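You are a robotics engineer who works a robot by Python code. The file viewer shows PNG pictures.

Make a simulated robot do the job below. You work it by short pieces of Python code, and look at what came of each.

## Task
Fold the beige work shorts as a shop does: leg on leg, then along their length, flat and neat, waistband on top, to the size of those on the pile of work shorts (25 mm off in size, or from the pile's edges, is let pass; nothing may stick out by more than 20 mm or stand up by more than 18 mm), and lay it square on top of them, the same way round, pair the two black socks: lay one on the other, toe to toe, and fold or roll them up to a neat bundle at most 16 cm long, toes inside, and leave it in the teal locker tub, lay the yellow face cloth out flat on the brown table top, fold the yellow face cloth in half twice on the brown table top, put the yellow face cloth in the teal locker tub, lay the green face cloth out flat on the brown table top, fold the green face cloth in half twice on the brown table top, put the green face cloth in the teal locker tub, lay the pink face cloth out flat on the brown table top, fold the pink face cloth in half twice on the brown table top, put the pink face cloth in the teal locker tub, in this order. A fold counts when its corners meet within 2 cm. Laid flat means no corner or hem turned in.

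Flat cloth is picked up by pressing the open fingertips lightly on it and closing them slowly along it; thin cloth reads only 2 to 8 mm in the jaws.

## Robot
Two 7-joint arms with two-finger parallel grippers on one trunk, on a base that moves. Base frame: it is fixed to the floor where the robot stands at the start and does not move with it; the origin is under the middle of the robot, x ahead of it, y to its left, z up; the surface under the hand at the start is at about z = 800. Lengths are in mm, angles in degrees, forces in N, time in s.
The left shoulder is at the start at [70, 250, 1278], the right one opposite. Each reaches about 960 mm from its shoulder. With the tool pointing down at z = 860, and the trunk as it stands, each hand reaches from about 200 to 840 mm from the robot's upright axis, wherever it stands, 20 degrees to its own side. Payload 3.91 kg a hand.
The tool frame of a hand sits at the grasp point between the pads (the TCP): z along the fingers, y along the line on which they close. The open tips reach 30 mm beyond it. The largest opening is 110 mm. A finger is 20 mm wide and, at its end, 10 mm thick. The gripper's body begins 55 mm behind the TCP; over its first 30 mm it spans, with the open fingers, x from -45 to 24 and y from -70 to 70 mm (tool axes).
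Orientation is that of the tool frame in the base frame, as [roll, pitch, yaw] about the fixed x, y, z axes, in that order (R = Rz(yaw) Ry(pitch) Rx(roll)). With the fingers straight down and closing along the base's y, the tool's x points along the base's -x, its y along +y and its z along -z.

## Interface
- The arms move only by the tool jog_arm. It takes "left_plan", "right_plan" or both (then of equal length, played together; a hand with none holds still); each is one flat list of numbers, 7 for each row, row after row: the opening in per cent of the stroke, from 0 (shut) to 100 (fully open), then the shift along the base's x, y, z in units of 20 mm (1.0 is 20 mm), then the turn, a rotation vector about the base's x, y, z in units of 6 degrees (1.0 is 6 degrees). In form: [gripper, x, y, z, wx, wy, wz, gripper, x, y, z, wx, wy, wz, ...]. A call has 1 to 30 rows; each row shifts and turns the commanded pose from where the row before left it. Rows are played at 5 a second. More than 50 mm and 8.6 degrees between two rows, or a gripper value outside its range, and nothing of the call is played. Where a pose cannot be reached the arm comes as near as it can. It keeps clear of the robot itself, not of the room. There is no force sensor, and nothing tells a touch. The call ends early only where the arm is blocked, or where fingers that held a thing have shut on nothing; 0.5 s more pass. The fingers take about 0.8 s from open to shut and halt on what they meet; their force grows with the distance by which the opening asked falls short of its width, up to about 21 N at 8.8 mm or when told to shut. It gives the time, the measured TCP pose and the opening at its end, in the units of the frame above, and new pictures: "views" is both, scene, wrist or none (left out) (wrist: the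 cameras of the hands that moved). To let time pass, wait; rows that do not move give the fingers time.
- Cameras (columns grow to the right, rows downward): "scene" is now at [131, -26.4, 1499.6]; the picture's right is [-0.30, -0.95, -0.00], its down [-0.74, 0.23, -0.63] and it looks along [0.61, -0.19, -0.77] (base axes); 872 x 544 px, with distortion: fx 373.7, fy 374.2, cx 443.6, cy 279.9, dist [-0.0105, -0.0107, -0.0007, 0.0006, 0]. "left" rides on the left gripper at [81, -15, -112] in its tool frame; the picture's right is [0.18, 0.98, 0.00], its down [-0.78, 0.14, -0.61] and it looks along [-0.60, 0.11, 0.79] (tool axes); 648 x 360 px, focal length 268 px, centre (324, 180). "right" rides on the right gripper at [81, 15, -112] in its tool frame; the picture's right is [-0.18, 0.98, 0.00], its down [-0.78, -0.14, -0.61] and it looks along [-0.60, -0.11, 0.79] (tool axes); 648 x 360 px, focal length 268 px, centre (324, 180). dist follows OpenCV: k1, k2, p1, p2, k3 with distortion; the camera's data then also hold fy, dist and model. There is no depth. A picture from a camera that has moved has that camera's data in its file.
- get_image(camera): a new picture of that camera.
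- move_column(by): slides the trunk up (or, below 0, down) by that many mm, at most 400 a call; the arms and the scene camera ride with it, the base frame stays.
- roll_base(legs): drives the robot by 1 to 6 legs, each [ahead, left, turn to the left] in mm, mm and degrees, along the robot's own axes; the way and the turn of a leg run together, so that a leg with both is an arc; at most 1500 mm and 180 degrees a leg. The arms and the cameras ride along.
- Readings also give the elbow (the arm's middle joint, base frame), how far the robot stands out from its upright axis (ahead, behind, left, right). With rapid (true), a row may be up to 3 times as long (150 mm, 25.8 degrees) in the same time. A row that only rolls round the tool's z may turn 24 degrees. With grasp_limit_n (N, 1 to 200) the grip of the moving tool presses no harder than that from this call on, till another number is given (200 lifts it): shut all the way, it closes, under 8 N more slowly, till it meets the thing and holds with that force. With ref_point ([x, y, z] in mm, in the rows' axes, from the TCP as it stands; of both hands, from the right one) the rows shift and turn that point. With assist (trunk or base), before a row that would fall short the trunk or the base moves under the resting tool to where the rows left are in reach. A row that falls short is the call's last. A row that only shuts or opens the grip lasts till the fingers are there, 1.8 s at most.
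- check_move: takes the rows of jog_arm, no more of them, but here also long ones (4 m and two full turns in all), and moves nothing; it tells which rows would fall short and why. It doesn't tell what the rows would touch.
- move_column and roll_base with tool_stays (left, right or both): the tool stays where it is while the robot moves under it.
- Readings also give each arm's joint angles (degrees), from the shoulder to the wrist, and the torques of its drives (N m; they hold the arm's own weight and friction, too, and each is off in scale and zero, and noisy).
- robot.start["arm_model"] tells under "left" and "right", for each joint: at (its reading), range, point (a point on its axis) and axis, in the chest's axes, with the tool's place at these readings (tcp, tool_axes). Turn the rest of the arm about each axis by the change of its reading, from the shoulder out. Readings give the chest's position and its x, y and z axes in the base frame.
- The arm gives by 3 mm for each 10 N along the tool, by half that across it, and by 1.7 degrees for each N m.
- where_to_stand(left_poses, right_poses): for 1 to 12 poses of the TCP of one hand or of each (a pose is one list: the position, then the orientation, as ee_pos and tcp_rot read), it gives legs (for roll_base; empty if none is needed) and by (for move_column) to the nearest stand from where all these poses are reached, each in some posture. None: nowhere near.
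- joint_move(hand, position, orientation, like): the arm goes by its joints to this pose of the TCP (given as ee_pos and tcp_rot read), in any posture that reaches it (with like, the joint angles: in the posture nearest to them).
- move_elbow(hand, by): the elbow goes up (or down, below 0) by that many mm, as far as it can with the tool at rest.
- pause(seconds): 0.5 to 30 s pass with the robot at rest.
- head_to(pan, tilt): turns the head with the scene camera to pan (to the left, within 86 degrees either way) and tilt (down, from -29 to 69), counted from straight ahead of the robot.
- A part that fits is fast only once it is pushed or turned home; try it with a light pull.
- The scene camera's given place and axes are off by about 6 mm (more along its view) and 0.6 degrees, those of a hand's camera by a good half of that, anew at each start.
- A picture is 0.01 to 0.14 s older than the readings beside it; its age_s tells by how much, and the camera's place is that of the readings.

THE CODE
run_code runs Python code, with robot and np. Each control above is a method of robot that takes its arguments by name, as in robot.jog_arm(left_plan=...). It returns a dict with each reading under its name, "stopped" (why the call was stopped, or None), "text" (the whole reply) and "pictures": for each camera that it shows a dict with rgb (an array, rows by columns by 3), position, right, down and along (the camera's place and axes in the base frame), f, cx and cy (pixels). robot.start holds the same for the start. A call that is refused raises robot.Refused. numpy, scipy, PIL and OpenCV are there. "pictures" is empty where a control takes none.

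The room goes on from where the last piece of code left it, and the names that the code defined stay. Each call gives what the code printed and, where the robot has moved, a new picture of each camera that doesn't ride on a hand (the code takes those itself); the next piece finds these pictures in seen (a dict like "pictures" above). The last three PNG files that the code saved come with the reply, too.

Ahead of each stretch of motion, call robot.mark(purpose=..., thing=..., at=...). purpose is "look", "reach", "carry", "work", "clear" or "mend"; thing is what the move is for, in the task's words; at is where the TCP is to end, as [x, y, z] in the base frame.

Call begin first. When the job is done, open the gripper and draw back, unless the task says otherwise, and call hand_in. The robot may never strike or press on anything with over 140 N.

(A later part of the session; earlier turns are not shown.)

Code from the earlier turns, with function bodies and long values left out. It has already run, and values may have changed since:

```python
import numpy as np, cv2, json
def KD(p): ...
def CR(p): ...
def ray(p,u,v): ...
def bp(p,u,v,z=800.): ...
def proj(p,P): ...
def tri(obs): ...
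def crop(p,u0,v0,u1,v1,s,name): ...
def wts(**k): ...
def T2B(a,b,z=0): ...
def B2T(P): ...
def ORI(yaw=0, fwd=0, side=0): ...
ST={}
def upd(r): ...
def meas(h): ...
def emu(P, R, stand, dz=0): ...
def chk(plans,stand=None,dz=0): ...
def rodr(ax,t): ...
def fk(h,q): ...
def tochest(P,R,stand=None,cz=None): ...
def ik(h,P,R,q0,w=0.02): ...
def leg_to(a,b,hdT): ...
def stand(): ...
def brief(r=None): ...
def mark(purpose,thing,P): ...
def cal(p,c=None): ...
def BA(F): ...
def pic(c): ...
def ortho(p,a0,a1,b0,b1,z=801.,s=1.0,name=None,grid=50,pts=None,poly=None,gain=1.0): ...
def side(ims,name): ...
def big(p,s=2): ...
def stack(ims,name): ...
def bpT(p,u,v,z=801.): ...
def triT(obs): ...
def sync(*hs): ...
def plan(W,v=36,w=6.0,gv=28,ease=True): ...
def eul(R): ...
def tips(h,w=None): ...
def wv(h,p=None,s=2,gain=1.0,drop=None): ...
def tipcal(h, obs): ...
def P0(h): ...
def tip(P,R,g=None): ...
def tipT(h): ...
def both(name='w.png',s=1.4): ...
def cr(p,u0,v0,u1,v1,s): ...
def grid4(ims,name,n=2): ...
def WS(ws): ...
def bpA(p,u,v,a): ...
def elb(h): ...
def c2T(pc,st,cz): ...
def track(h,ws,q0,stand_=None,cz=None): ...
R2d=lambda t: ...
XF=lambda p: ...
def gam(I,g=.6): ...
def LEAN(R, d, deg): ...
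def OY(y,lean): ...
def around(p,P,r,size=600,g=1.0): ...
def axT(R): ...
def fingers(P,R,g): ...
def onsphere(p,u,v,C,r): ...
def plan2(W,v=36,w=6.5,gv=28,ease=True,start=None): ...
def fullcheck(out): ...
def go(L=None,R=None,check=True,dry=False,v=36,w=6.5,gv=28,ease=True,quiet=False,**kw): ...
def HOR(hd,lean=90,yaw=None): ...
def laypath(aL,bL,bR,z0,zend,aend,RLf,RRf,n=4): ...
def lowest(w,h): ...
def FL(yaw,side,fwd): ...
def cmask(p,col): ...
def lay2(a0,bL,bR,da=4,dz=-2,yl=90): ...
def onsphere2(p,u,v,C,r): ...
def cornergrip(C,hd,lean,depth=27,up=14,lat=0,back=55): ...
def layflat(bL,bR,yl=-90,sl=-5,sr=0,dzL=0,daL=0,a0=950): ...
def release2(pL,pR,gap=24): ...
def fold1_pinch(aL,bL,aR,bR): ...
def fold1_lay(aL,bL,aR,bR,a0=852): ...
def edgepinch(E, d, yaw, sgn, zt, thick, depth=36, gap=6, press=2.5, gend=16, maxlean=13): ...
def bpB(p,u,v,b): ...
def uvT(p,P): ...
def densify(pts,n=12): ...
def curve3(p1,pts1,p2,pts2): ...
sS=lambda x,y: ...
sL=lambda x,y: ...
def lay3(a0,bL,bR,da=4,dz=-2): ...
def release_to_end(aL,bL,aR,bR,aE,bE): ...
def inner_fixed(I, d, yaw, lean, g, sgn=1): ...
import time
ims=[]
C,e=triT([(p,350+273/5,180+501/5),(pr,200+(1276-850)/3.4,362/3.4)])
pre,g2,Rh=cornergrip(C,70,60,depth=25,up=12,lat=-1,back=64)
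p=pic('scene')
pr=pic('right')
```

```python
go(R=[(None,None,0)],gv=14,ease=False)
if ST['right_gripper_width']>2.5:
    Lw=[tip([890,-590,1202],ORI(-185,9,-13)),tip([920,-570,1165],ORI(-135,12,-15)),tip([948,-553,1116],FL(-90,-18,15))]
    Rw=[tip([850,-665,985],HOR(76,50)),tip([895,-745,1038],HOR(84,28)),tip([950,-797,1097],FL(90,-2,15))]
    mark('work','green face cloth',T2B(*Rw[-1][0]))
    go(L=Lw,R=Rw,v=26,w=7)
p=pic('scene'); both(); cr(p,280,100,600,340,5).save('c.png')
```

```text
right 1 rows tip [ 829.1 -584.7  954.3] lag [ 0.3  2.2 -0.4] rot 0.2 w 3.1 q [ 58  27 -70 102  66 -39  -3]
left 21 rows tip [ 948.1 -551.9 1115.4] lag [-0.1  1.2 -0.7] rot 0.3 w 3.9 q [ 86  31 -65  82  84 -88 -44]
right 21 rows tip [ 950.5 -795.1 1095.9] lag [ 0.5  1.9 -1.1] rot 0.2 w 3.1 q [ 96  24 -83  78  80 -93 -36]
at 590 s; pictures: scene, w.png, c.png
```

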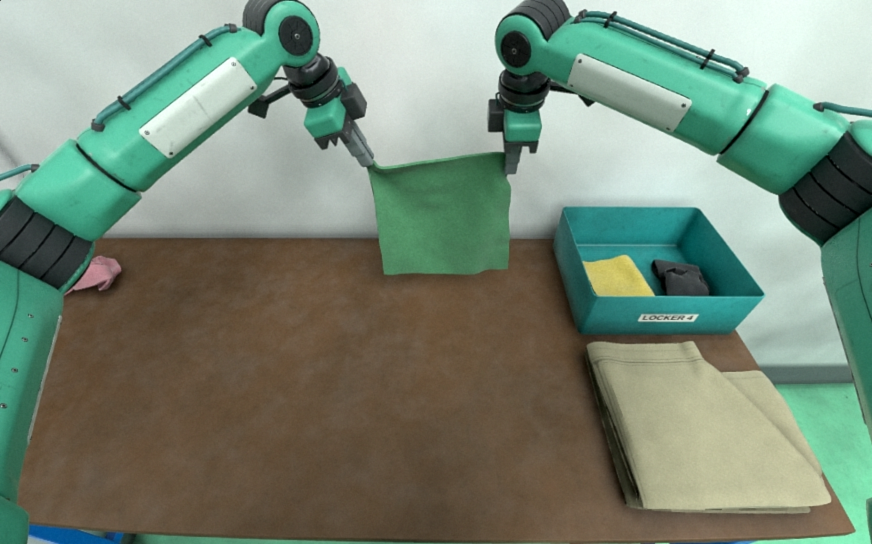

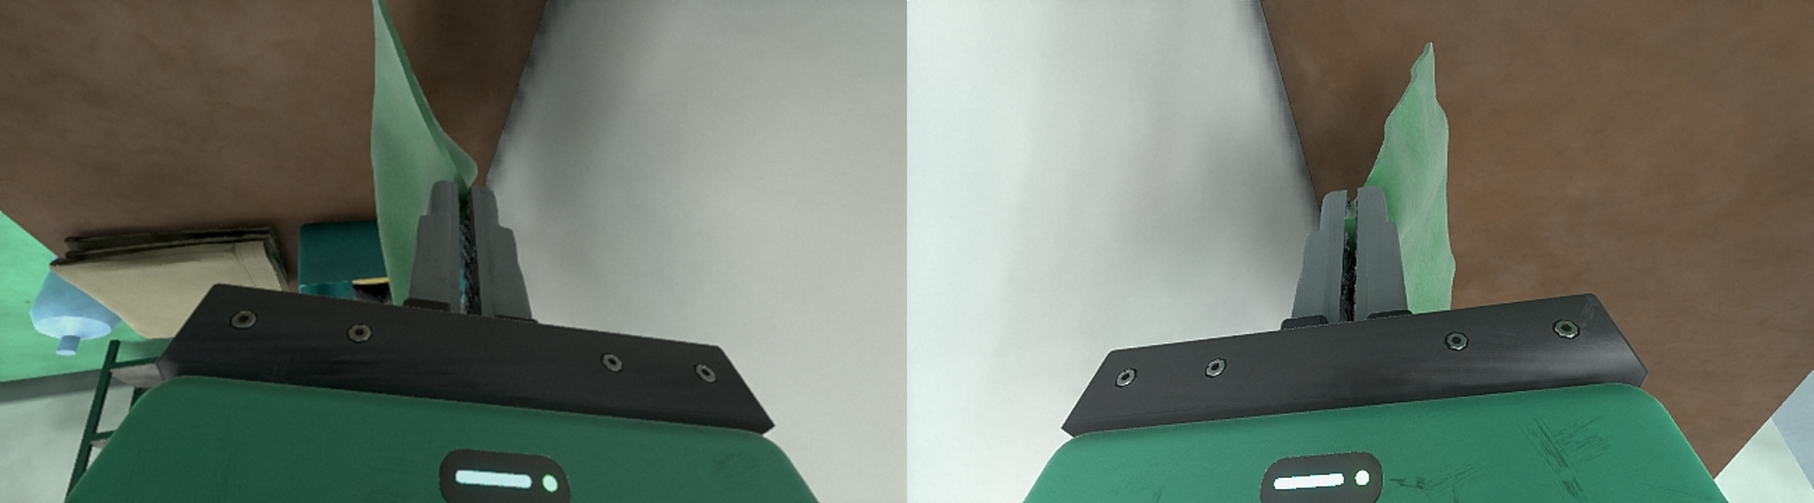

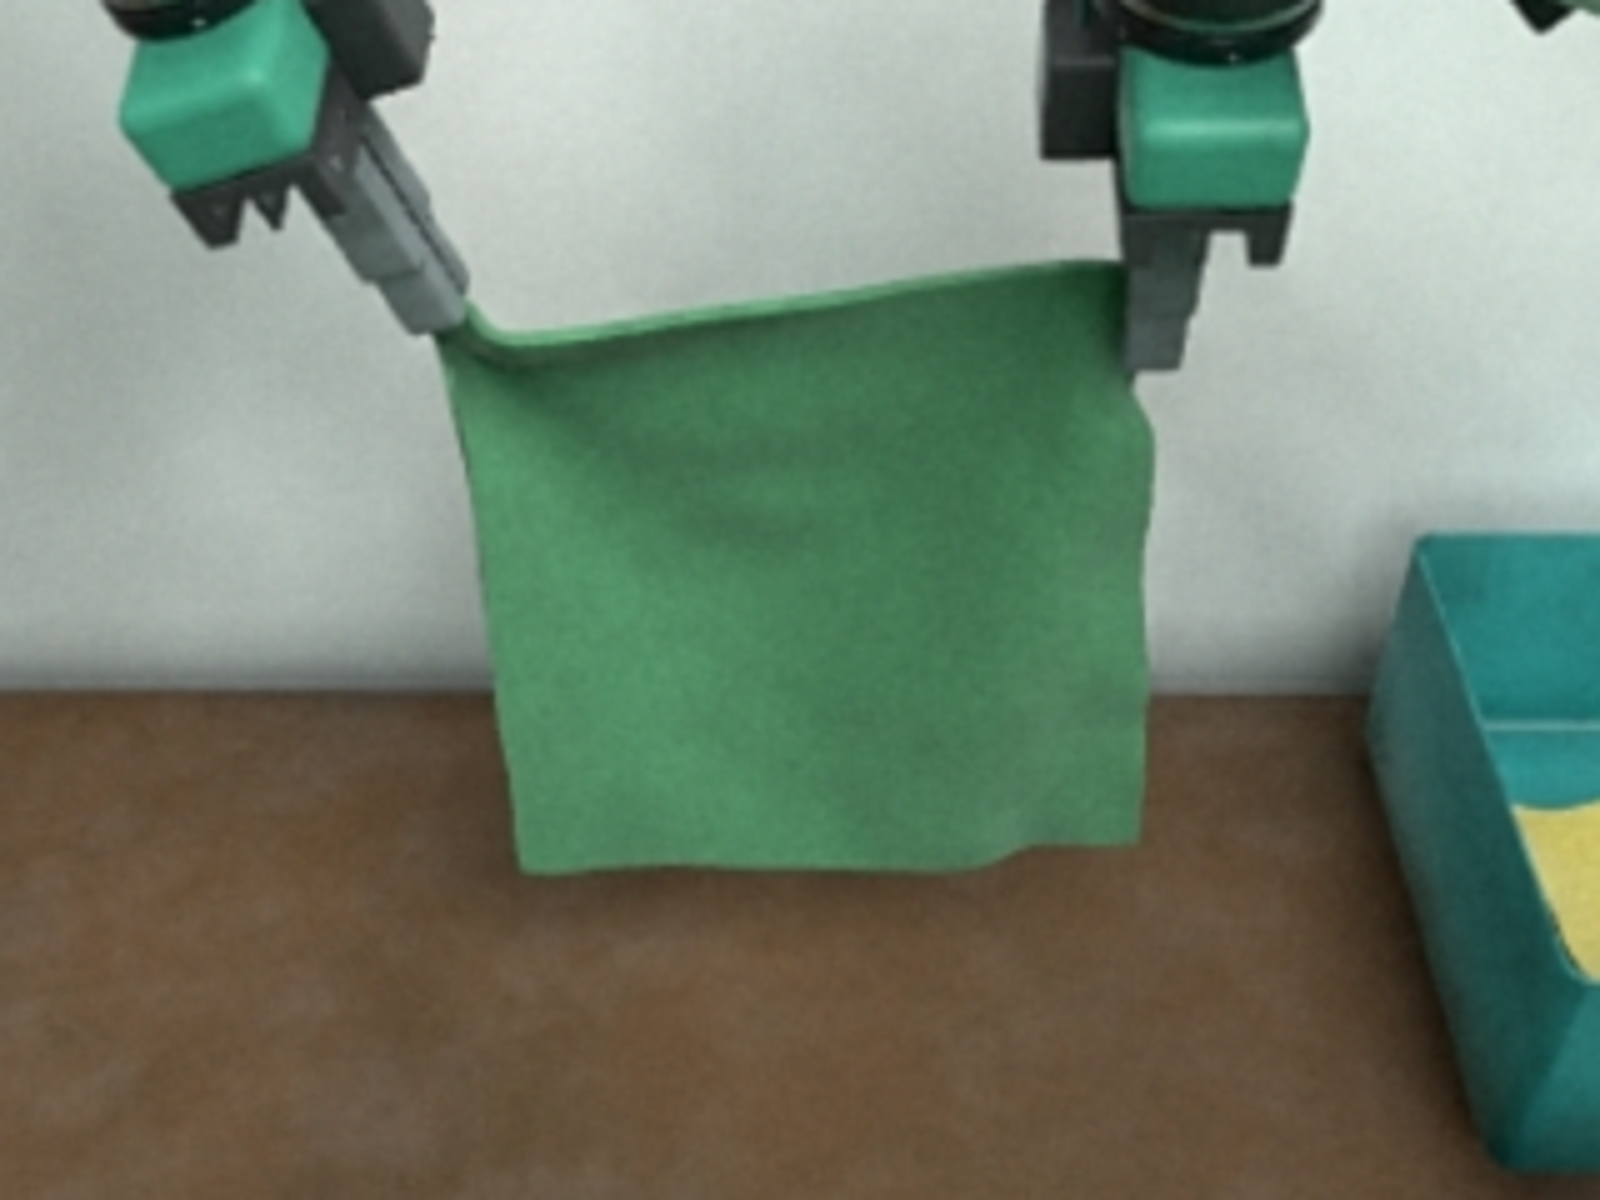

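```python
pr=pic('right')
print('BR',triT([(p,280+1140/5,100+843/5),(pr,(1430-907)/1.4,43/1.4)]))
for nm,(u,v) in dict(BL=(521,871),BR=(1140,843),TR=(1122,262),dip=(520,333),TL=(465,300)).items(): print(nm,bpA(p,280+u/5,100+v/5,955))
```

```text
BR (array([ 945.8, -819.7,  862.5]), array([0.8, 0.8]))
BL [ 955.  -546.2  836.2]
BR [ 955.  -821.1  853.9]
TR [ 955.  -782.5 1126.2]
dip [ 955.  -577.4 1100.4]
TL [ 955.  -560.1 1112.8]
at 592 s; pictures: none, as the robot has not moved
```

```python
Lw,Rw=layflat(-558,-808,sl=-26,sr=0,dzL=30,daL=28,a0=956)
Lw[-1]=tip([676,-558,815],FL(-90,-24,44))
print(lowest(Lw[-1],'left'),lowest(Rw[-1],'right'))
track('left',WS(Lw),np.array(ST['left_joint angles'])); track('right',WS(Rw),np.array(ST['right_joint angles']))
go(L=Lw,R=Rw,dry=True)
```

```text
{'body': np.float64(820.8), 'tip': np.float64(803.7), 'cam': np.float64(848.5)} {'body': np.float64(826.4), 'tip': np.float64(803.4), 'cam': np.float64(879.2)}
left [ 938. -545. 1115.] q [ 80.  34. -63.  84.  85. -80. -48.] err 0.0 elbowT [ 629. -225. 1152.]
left [ 858. -545. 1035.] q [ 68.  45. -64. 108.  70. -67. -38.] err 0.0 elbowT [ 570. -167. 1100.]
left [ 758. -545.  932.] q [ 49.  52. -66. 126.  41. -57. -26.] err 0.0 elbowT [ 492. -129. 1040.]
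left [ 695. -545.  859.] q [ 33.  54. -68. 130.  16. -51. -19.] err 0.0 elbowT [ 432. -121.  998.]
left [ 657. -546.  835.] q [ 26.  54. -69. 133.   6. -53. -15.] err 0.0 elbowT [ 408. -122.  983.]
right [ 947. -808. 1086.] q [ 92.  26. -84.  81.  76. -87. -36.] err 0.0 elbowT [  658. -1095.  1219.]
right [ 875. -808. 1015.] q [ 85.  34. -87. 103.  60. -81. -20.] err 0.0 elbowT [  631. -1145.  1177.]
right [ 785. -808.  923.] q [ 74.  39. -93. 120.  34. -81.  -2.] err 0.0 elbowT [  602. -1170.  1113.]
right [ 721. -808.  860.] q [  64.   39. -100.  126.   14.  -85.    7.] err 0.0 elbowT [  581. -1172.  1063.]
right [ 682. -808.  833.] q [  60.   39. -104.  128.    5.  -88.   11.] err 0.0 elbowT [  569. -1171.  1038.]
15 rows; CHECK: every row is in reach
at 592 s; pictures: scene
```

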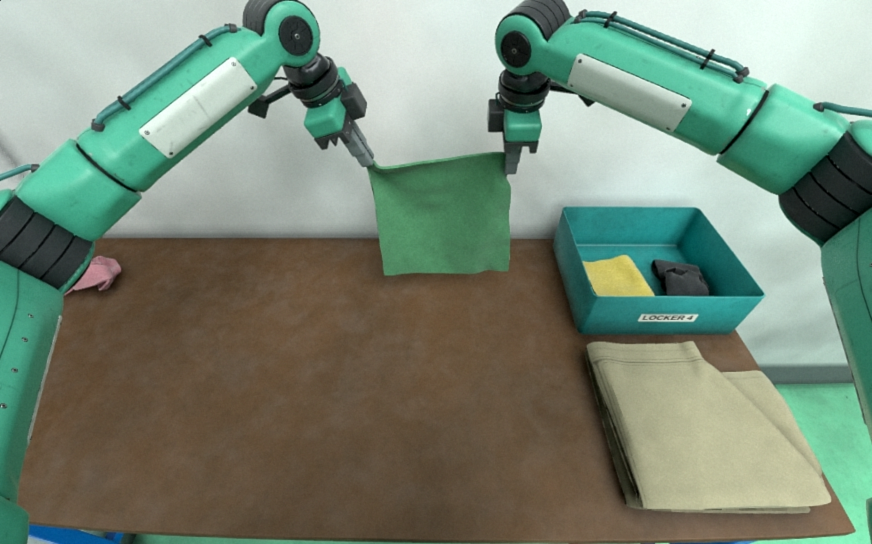

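```python
mark('work','green face cloth',T2B(*Rw[-1][0]))
go(L=Lw,R=Rw,v=26)
p=pic('scene'); both(); ortho(p,600,1000,-880,-480,z=803,s=3,name='o.png')
```

```text
left 21 rows tip [ 675.7 -557.6  815. ] lag [-0.4  0.4 -0. ] rot 0.1 w 3.9 q [ 30  55 -73 133   5 -53 -12]
right 21 rows tip [ 704.2 -806.8  811.7] lag [ 0.3  1.1 -0.2] rot 0.3 w 3.1 q [  63   38 -108  129    6  -88   14]
at 597 s; pictures: scene, w.png, o.png
```

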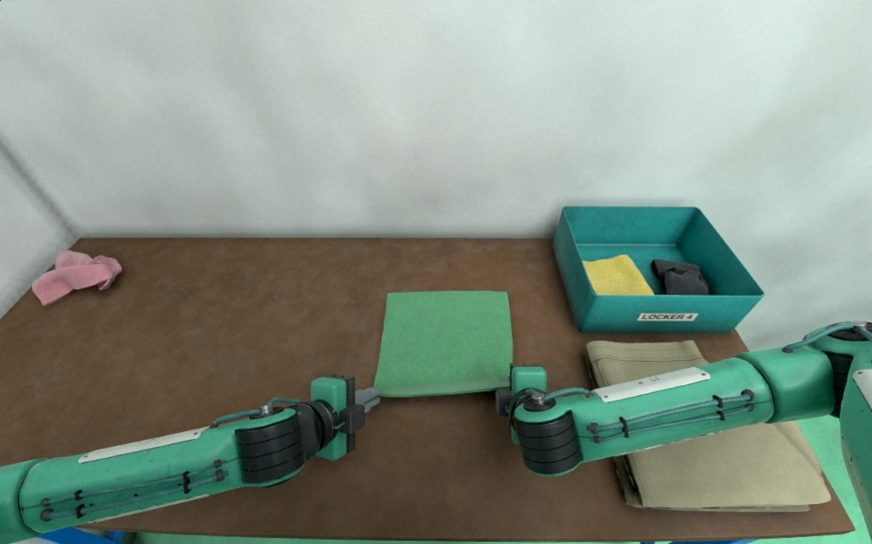

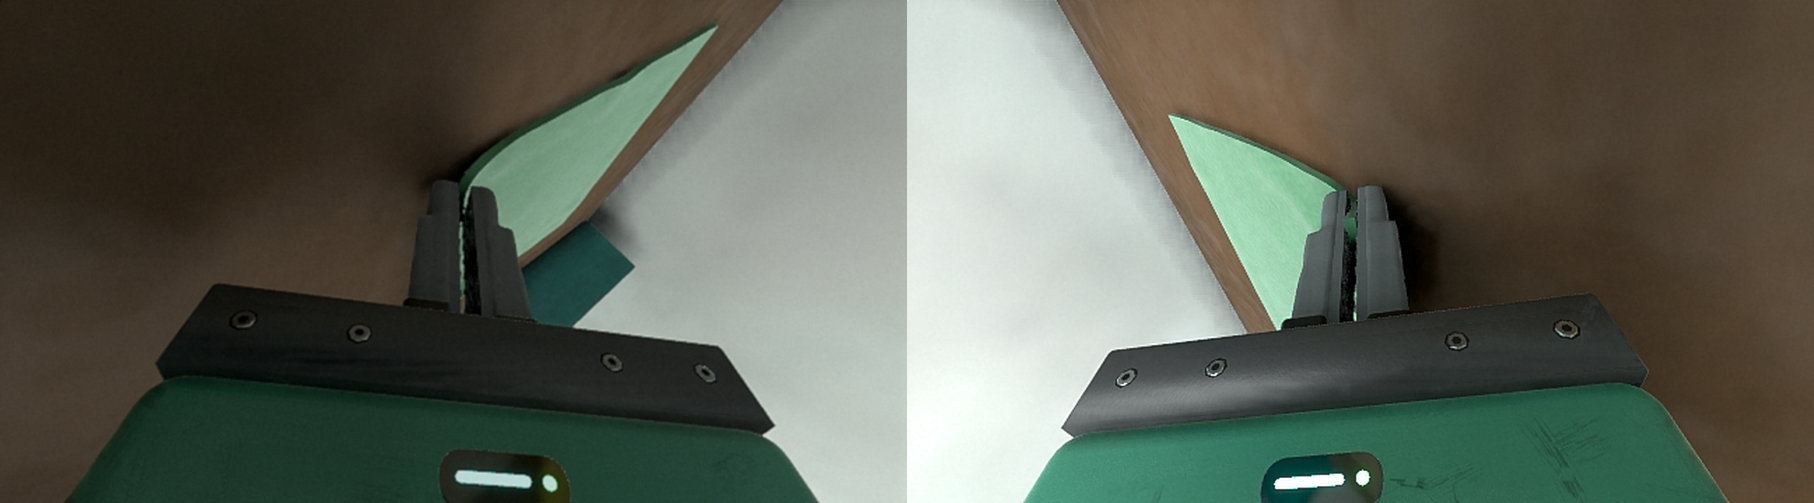

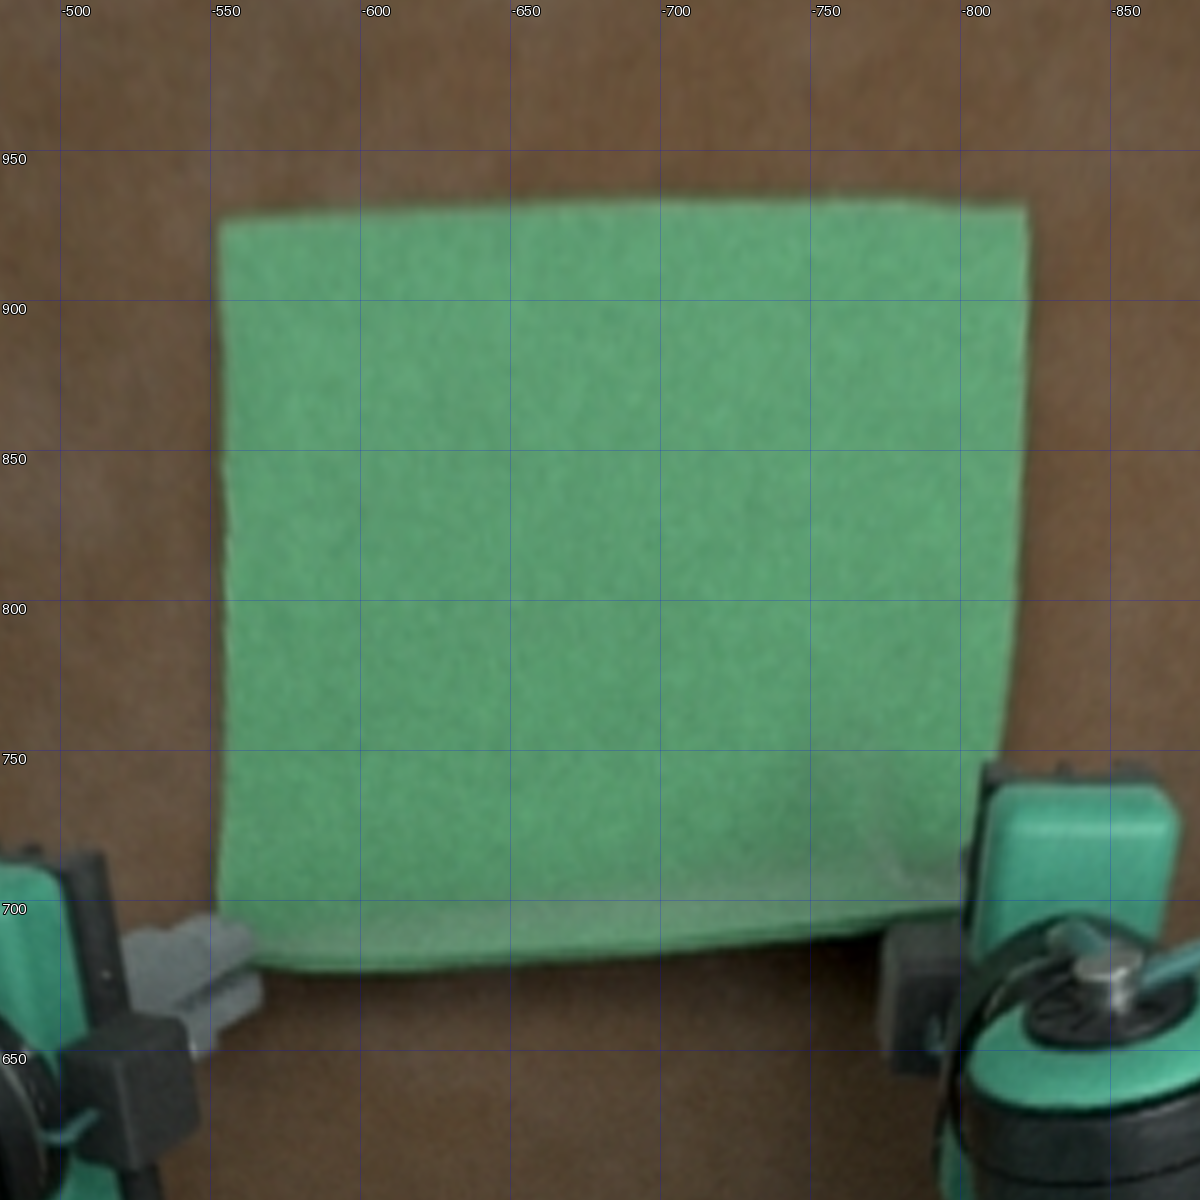

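```python
Lw,Rw=release2([676,-558,815],[704,-808,812])
Lw+=[tip([745,-556,885],FL(-90,0,14),56),tip([796,-576,848],ORI(-90,0),60)]
Rw+=[tip([760,-812,885],FL(90,0,14),56),tip([798,-797,846],ORI(90,0),60)]
mark('clear','green face cloth',T2B(*Rw[-1][0]))
go(L=Lw,R=Rw,v=[8,16,30,30,22],w=7.5,gv=12)
p=pic('scene'); both(); ortho(p,600,1000,-880,-480,z=803,s=3,name='o.png')
```

```text
left 17 rows tip [ 795.3 -576.4  847.9] lag [-0.7 -0.3 -0.1] rot 0.2 w 58.9 q [  54   26  -61   98   59 -103  -31]
right 17 rows tip [ 798.  -795.8  845.7] lag [ 0.1  1.1 -0.3] rot 0.3 w 59.7 q [ 76  32 -91  98  77 -83 -23]
at 600 s; pictures: scene, w.png, o.png
```

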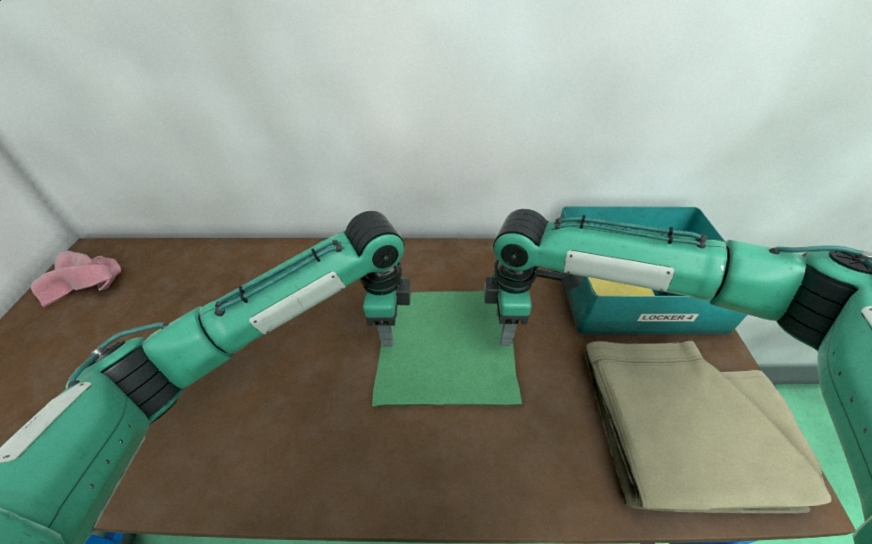

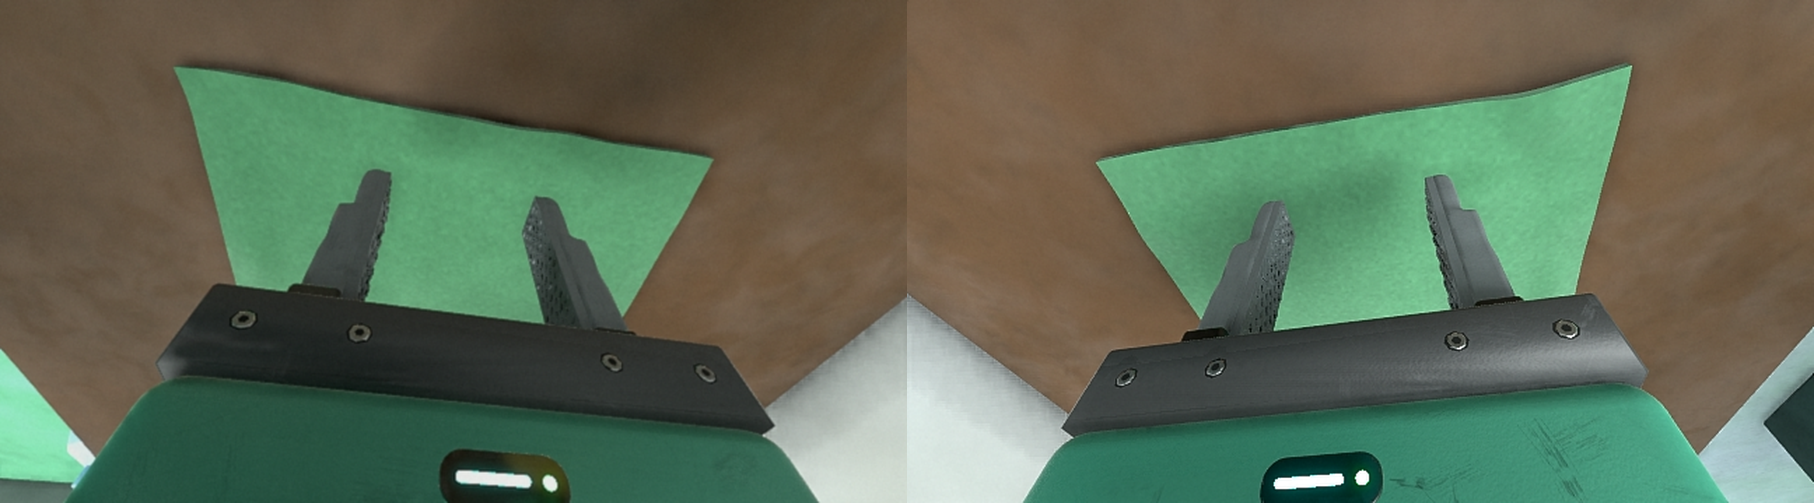

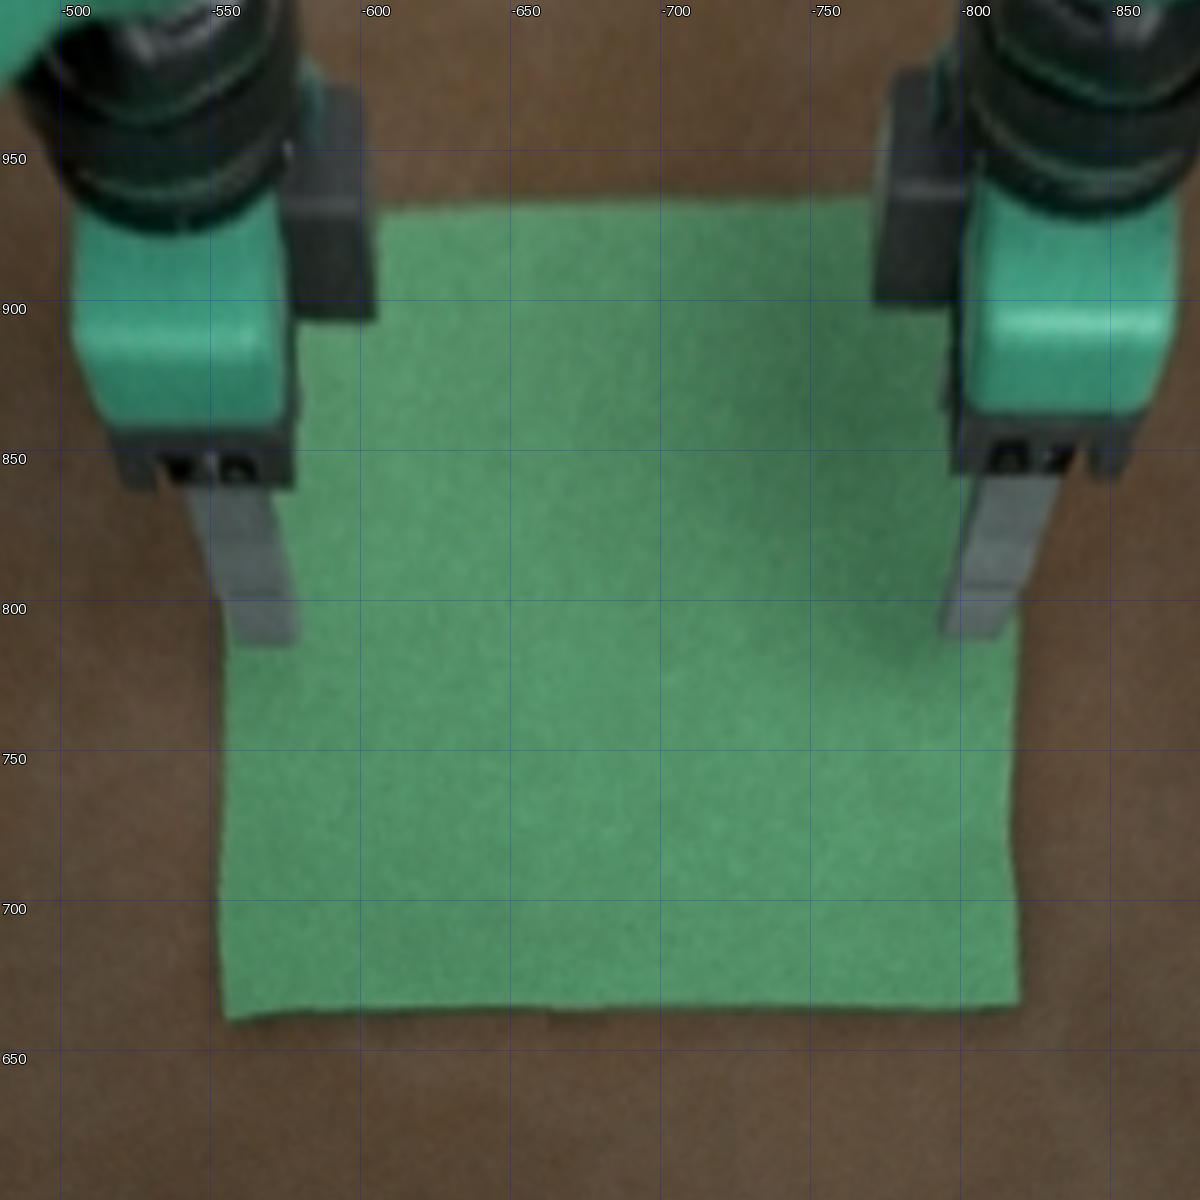

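```python
pl=pic('left');pr=pic('right')
side([cr(pl,110,35,150,65,10),cr(pl,485,100,525,130,10),cr(pr,120,100,160,130,10),cr(pr,495,35,535,65,10)],'c.png')
LN=bpT(pl,174/1.4,68/1.4,806);LF=bpT(pl,713/1.4,159/1.4,805);RF=bpT(pr,(1097-907)/1.4,162/1.4,803);RN=bpT(pr,(1632-907)/1.4,67/1.4,804)
print(LN,LF,RN,RF,(LN+LF)/2,(RN+RF)/2,np.linalg.norm(LN-LF),np.linalg.norm(RN-RF))
print(bpT(pl,470/1.4,119/1.4,805),bpT(pr,(1340-907)/1.4,122/1.4,803))
```

```text
[ 663.3 -555.   806. ] [ 922.9 -552.8  805. ] [ 669.7 -820.   804. ] [ 931.  -822.3  803. ] [ 793.1 -553.9  805.5] [ 800.35 -821.15  803.5 ] 259.6112478302895 261.31203569678905
[ 795.8 -554.5  805. ] [ 802.9 -819.5  803. ]
at 600 s; pictures: c.png
```

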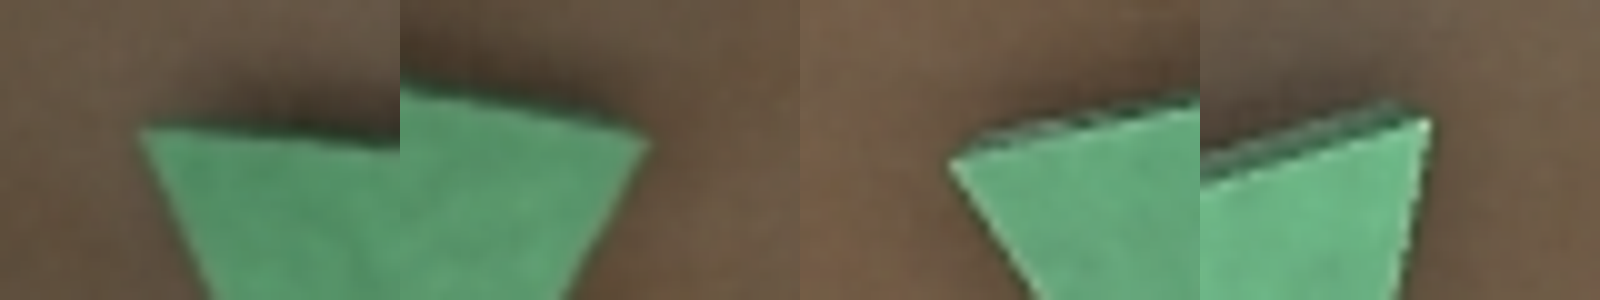

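```python
bL,bR=-576,-798.5
mark('work','green face cloth',T2B(800,bR,829))
fold1_pinch(800.5,bL,799.3,bR)
both()
```

```text
left 6 rows tip [ 800.1 -576.2  803.5] lag [-0.5 -0.1  2. ] rot 0.2 w 58.9 q [ 51  26 -63  94  56 -98 -33]
right 6 rows tip [ 799.4 -797.2  801. ] lag [0.  1.2 2. ] rot 0.5 w 59.7 q [ 73  31 -94  95  74 -79 -24]
left 9 rows tip [ 800.7 -576.4  803.8] lag [ 0.  -0.3  2.3] rot 0.5 w 11.3 q [ 51  26 -63  94  56 -98 -33]
right 9 rows tip [ 799.6 -797.   801. ] lag [0.2 1.4 2. ] rot 0.3 w 9.0 q [ 73  31 -93  95  74 -79 -24]
at 610 s; pictures: scene, w.png
```

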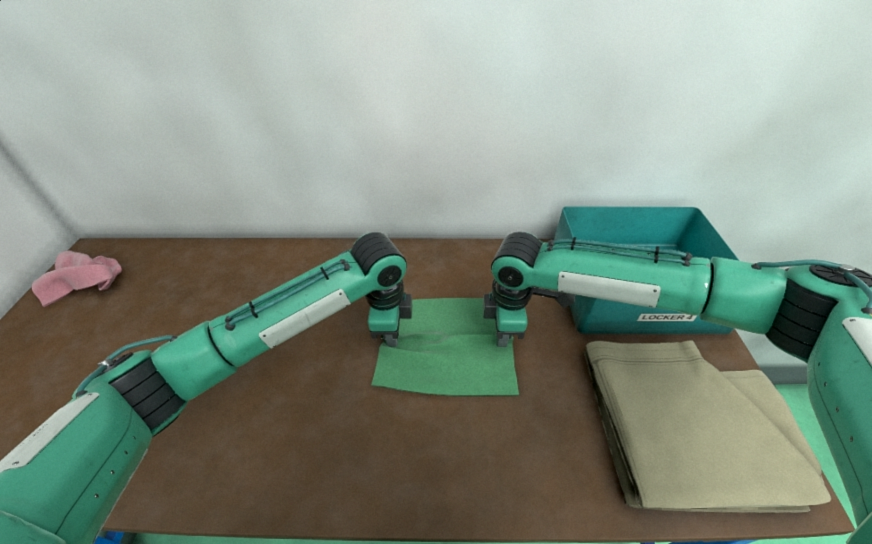

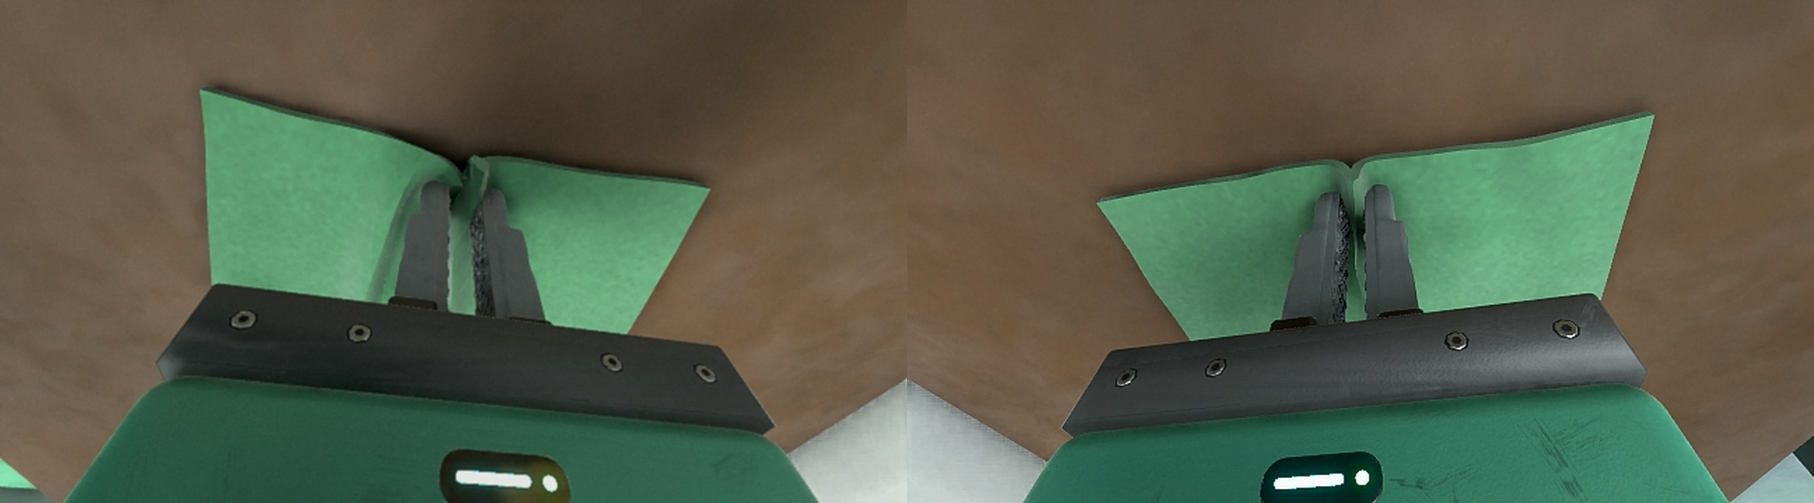

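```python
pl=pic('left');pr=pic('right');p=pic('scene')
side([cr(pl,250,70,400,230,6),cr(pr,250,70,400,230,6)],'c.png')
LN=bpT(pl,200/1.4,91/1.4,804);LF=bpT(pl,710/1.4,189/1.4,803);RF=bpT(pr,(1097-907)/1.4,204/1.4,802);RN=bpT(pr,(1654-907)/1.4,116/1.4,802)
print(LN,LF,RN,RF); print('left near/far',800.7-LN[0],LF[0]-800.7,'right',799.6-RN[0],RF[0]-799.6)
cr(p,350,280,540,410,8).save('s.png')
```

```text
[ 702.5 -547.2  804. ] [ 901.4 -551.8  803. ] [ 685.8 -816.   802. ] [ 909.5 -819.9  802. ]
left near/far 98.20000000000005 100.69999999999993 right 113.80000000000007 109.89999999999998
at 610 s; pictures: c.png, s.png
```

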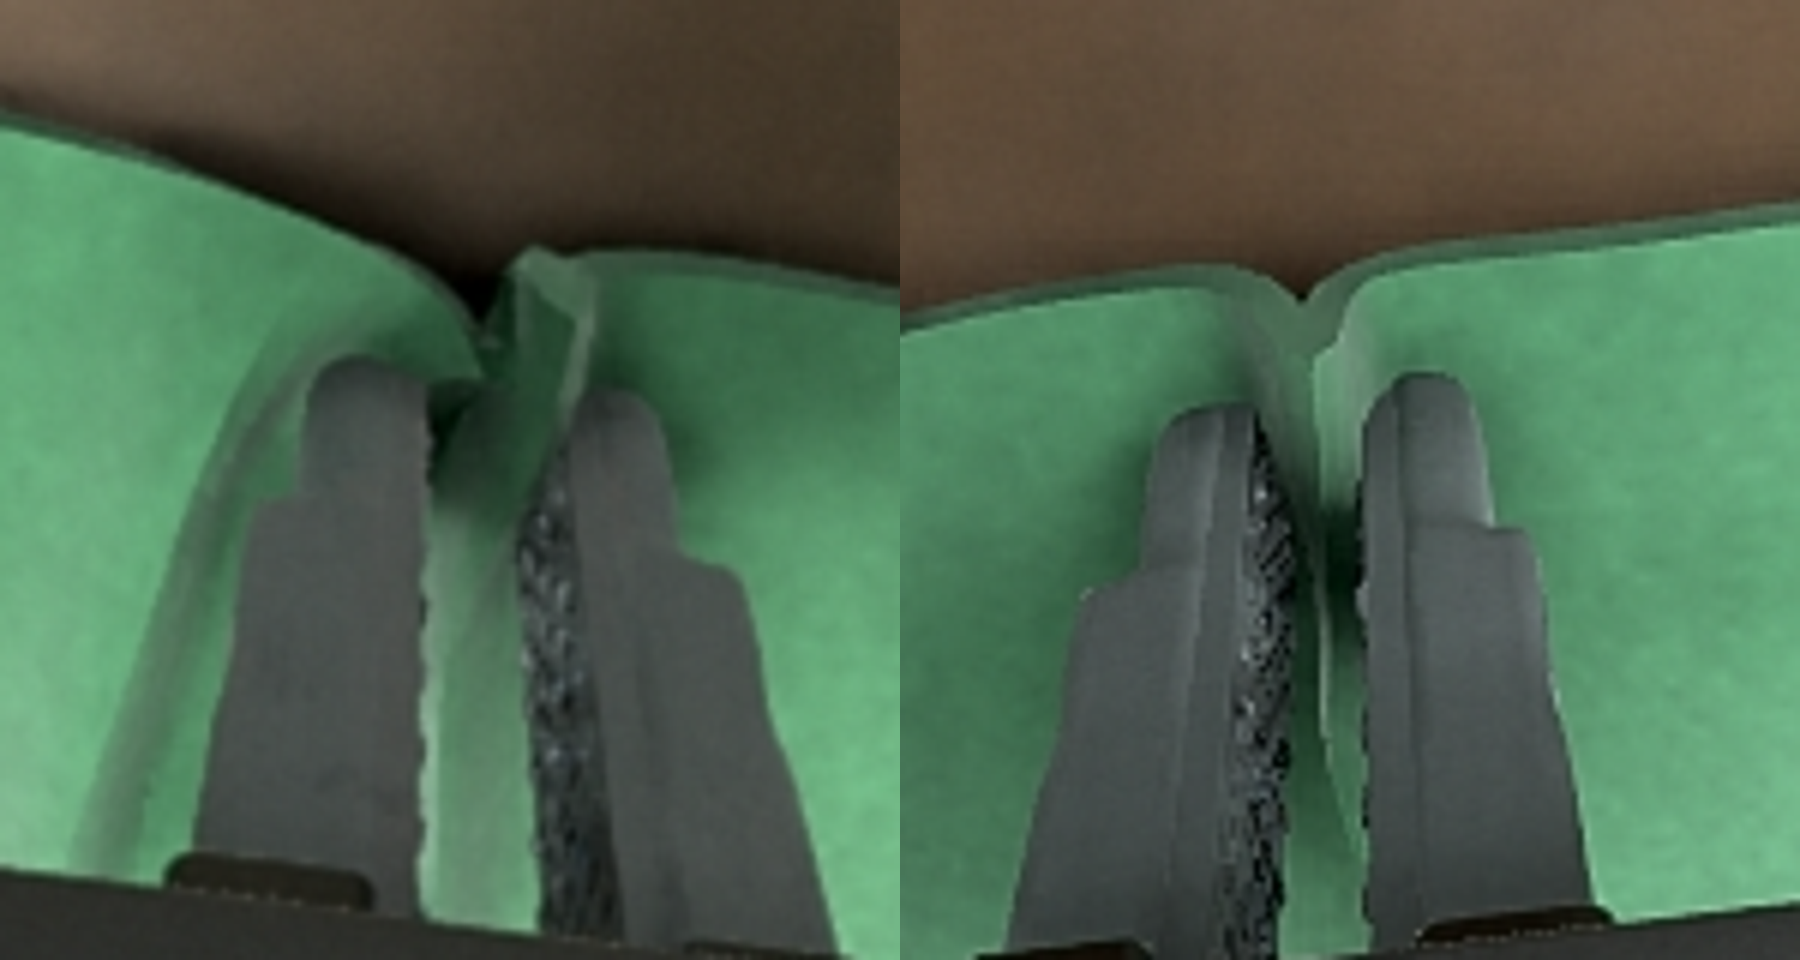

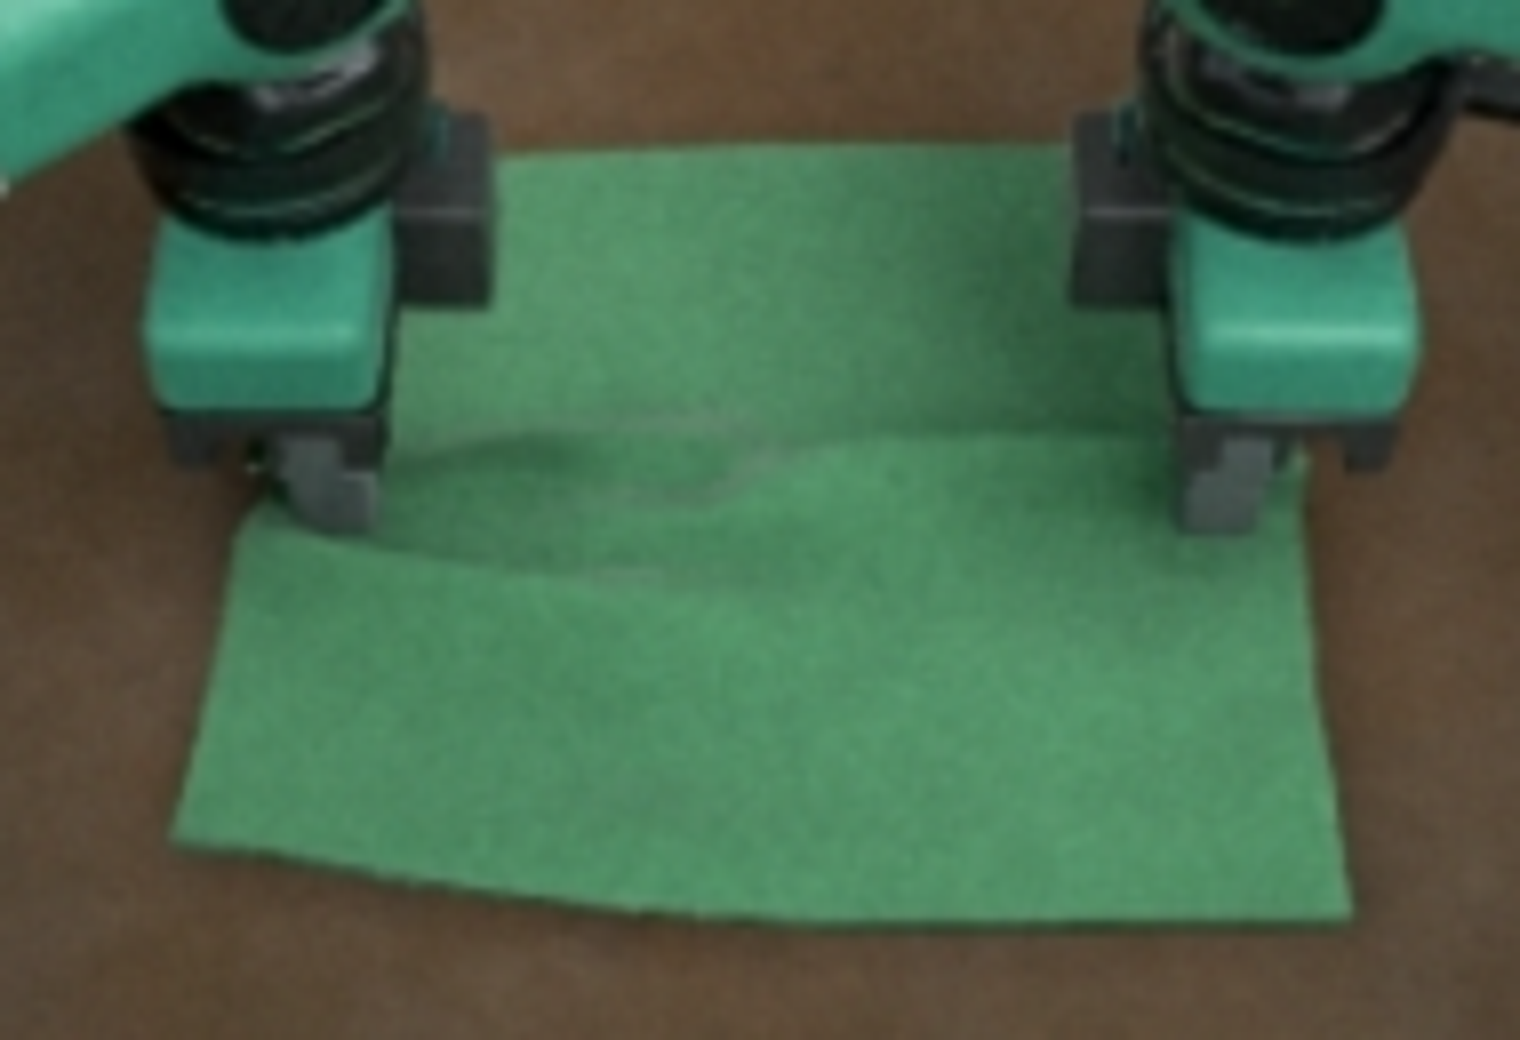

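```python
Lw=[tip([805,bL,840],FL(-90,0,5)),tip([830,bL,905],FL(-90,0,22)),tip([872,bL,942],FL(-90,0,44))]
Rw=[tip([805,bR,838],FL(90,0,5)),tip([832,bR,903],FL(90,0,22)),tip([875,bR,940],FL(90,0,44))]
mark('work','green face cloth',T2B(*Rw[-1][0]))
go(L=Lw,R=Rw,v=[12,20,20])
both(); p=pic('scene'); cr(p,350,220,540,370,8).save('s.png')
```

```text
left 12 rows tip [ 872.1 -575.7  942.1] lag [0.1 0.4 0. ] rot 0.3 w 5.9 q [ 57  32 -67 113  24 -88 -23]
right 12 rows tip [ 875.  -797.   939.8] lag [ 0.   1.4 -0.2] rot 0.2 w 4.3 q [ 81  36 -95 113  35 -77  -4]
at 614 s; pictures: scene, w.png, s.png
```

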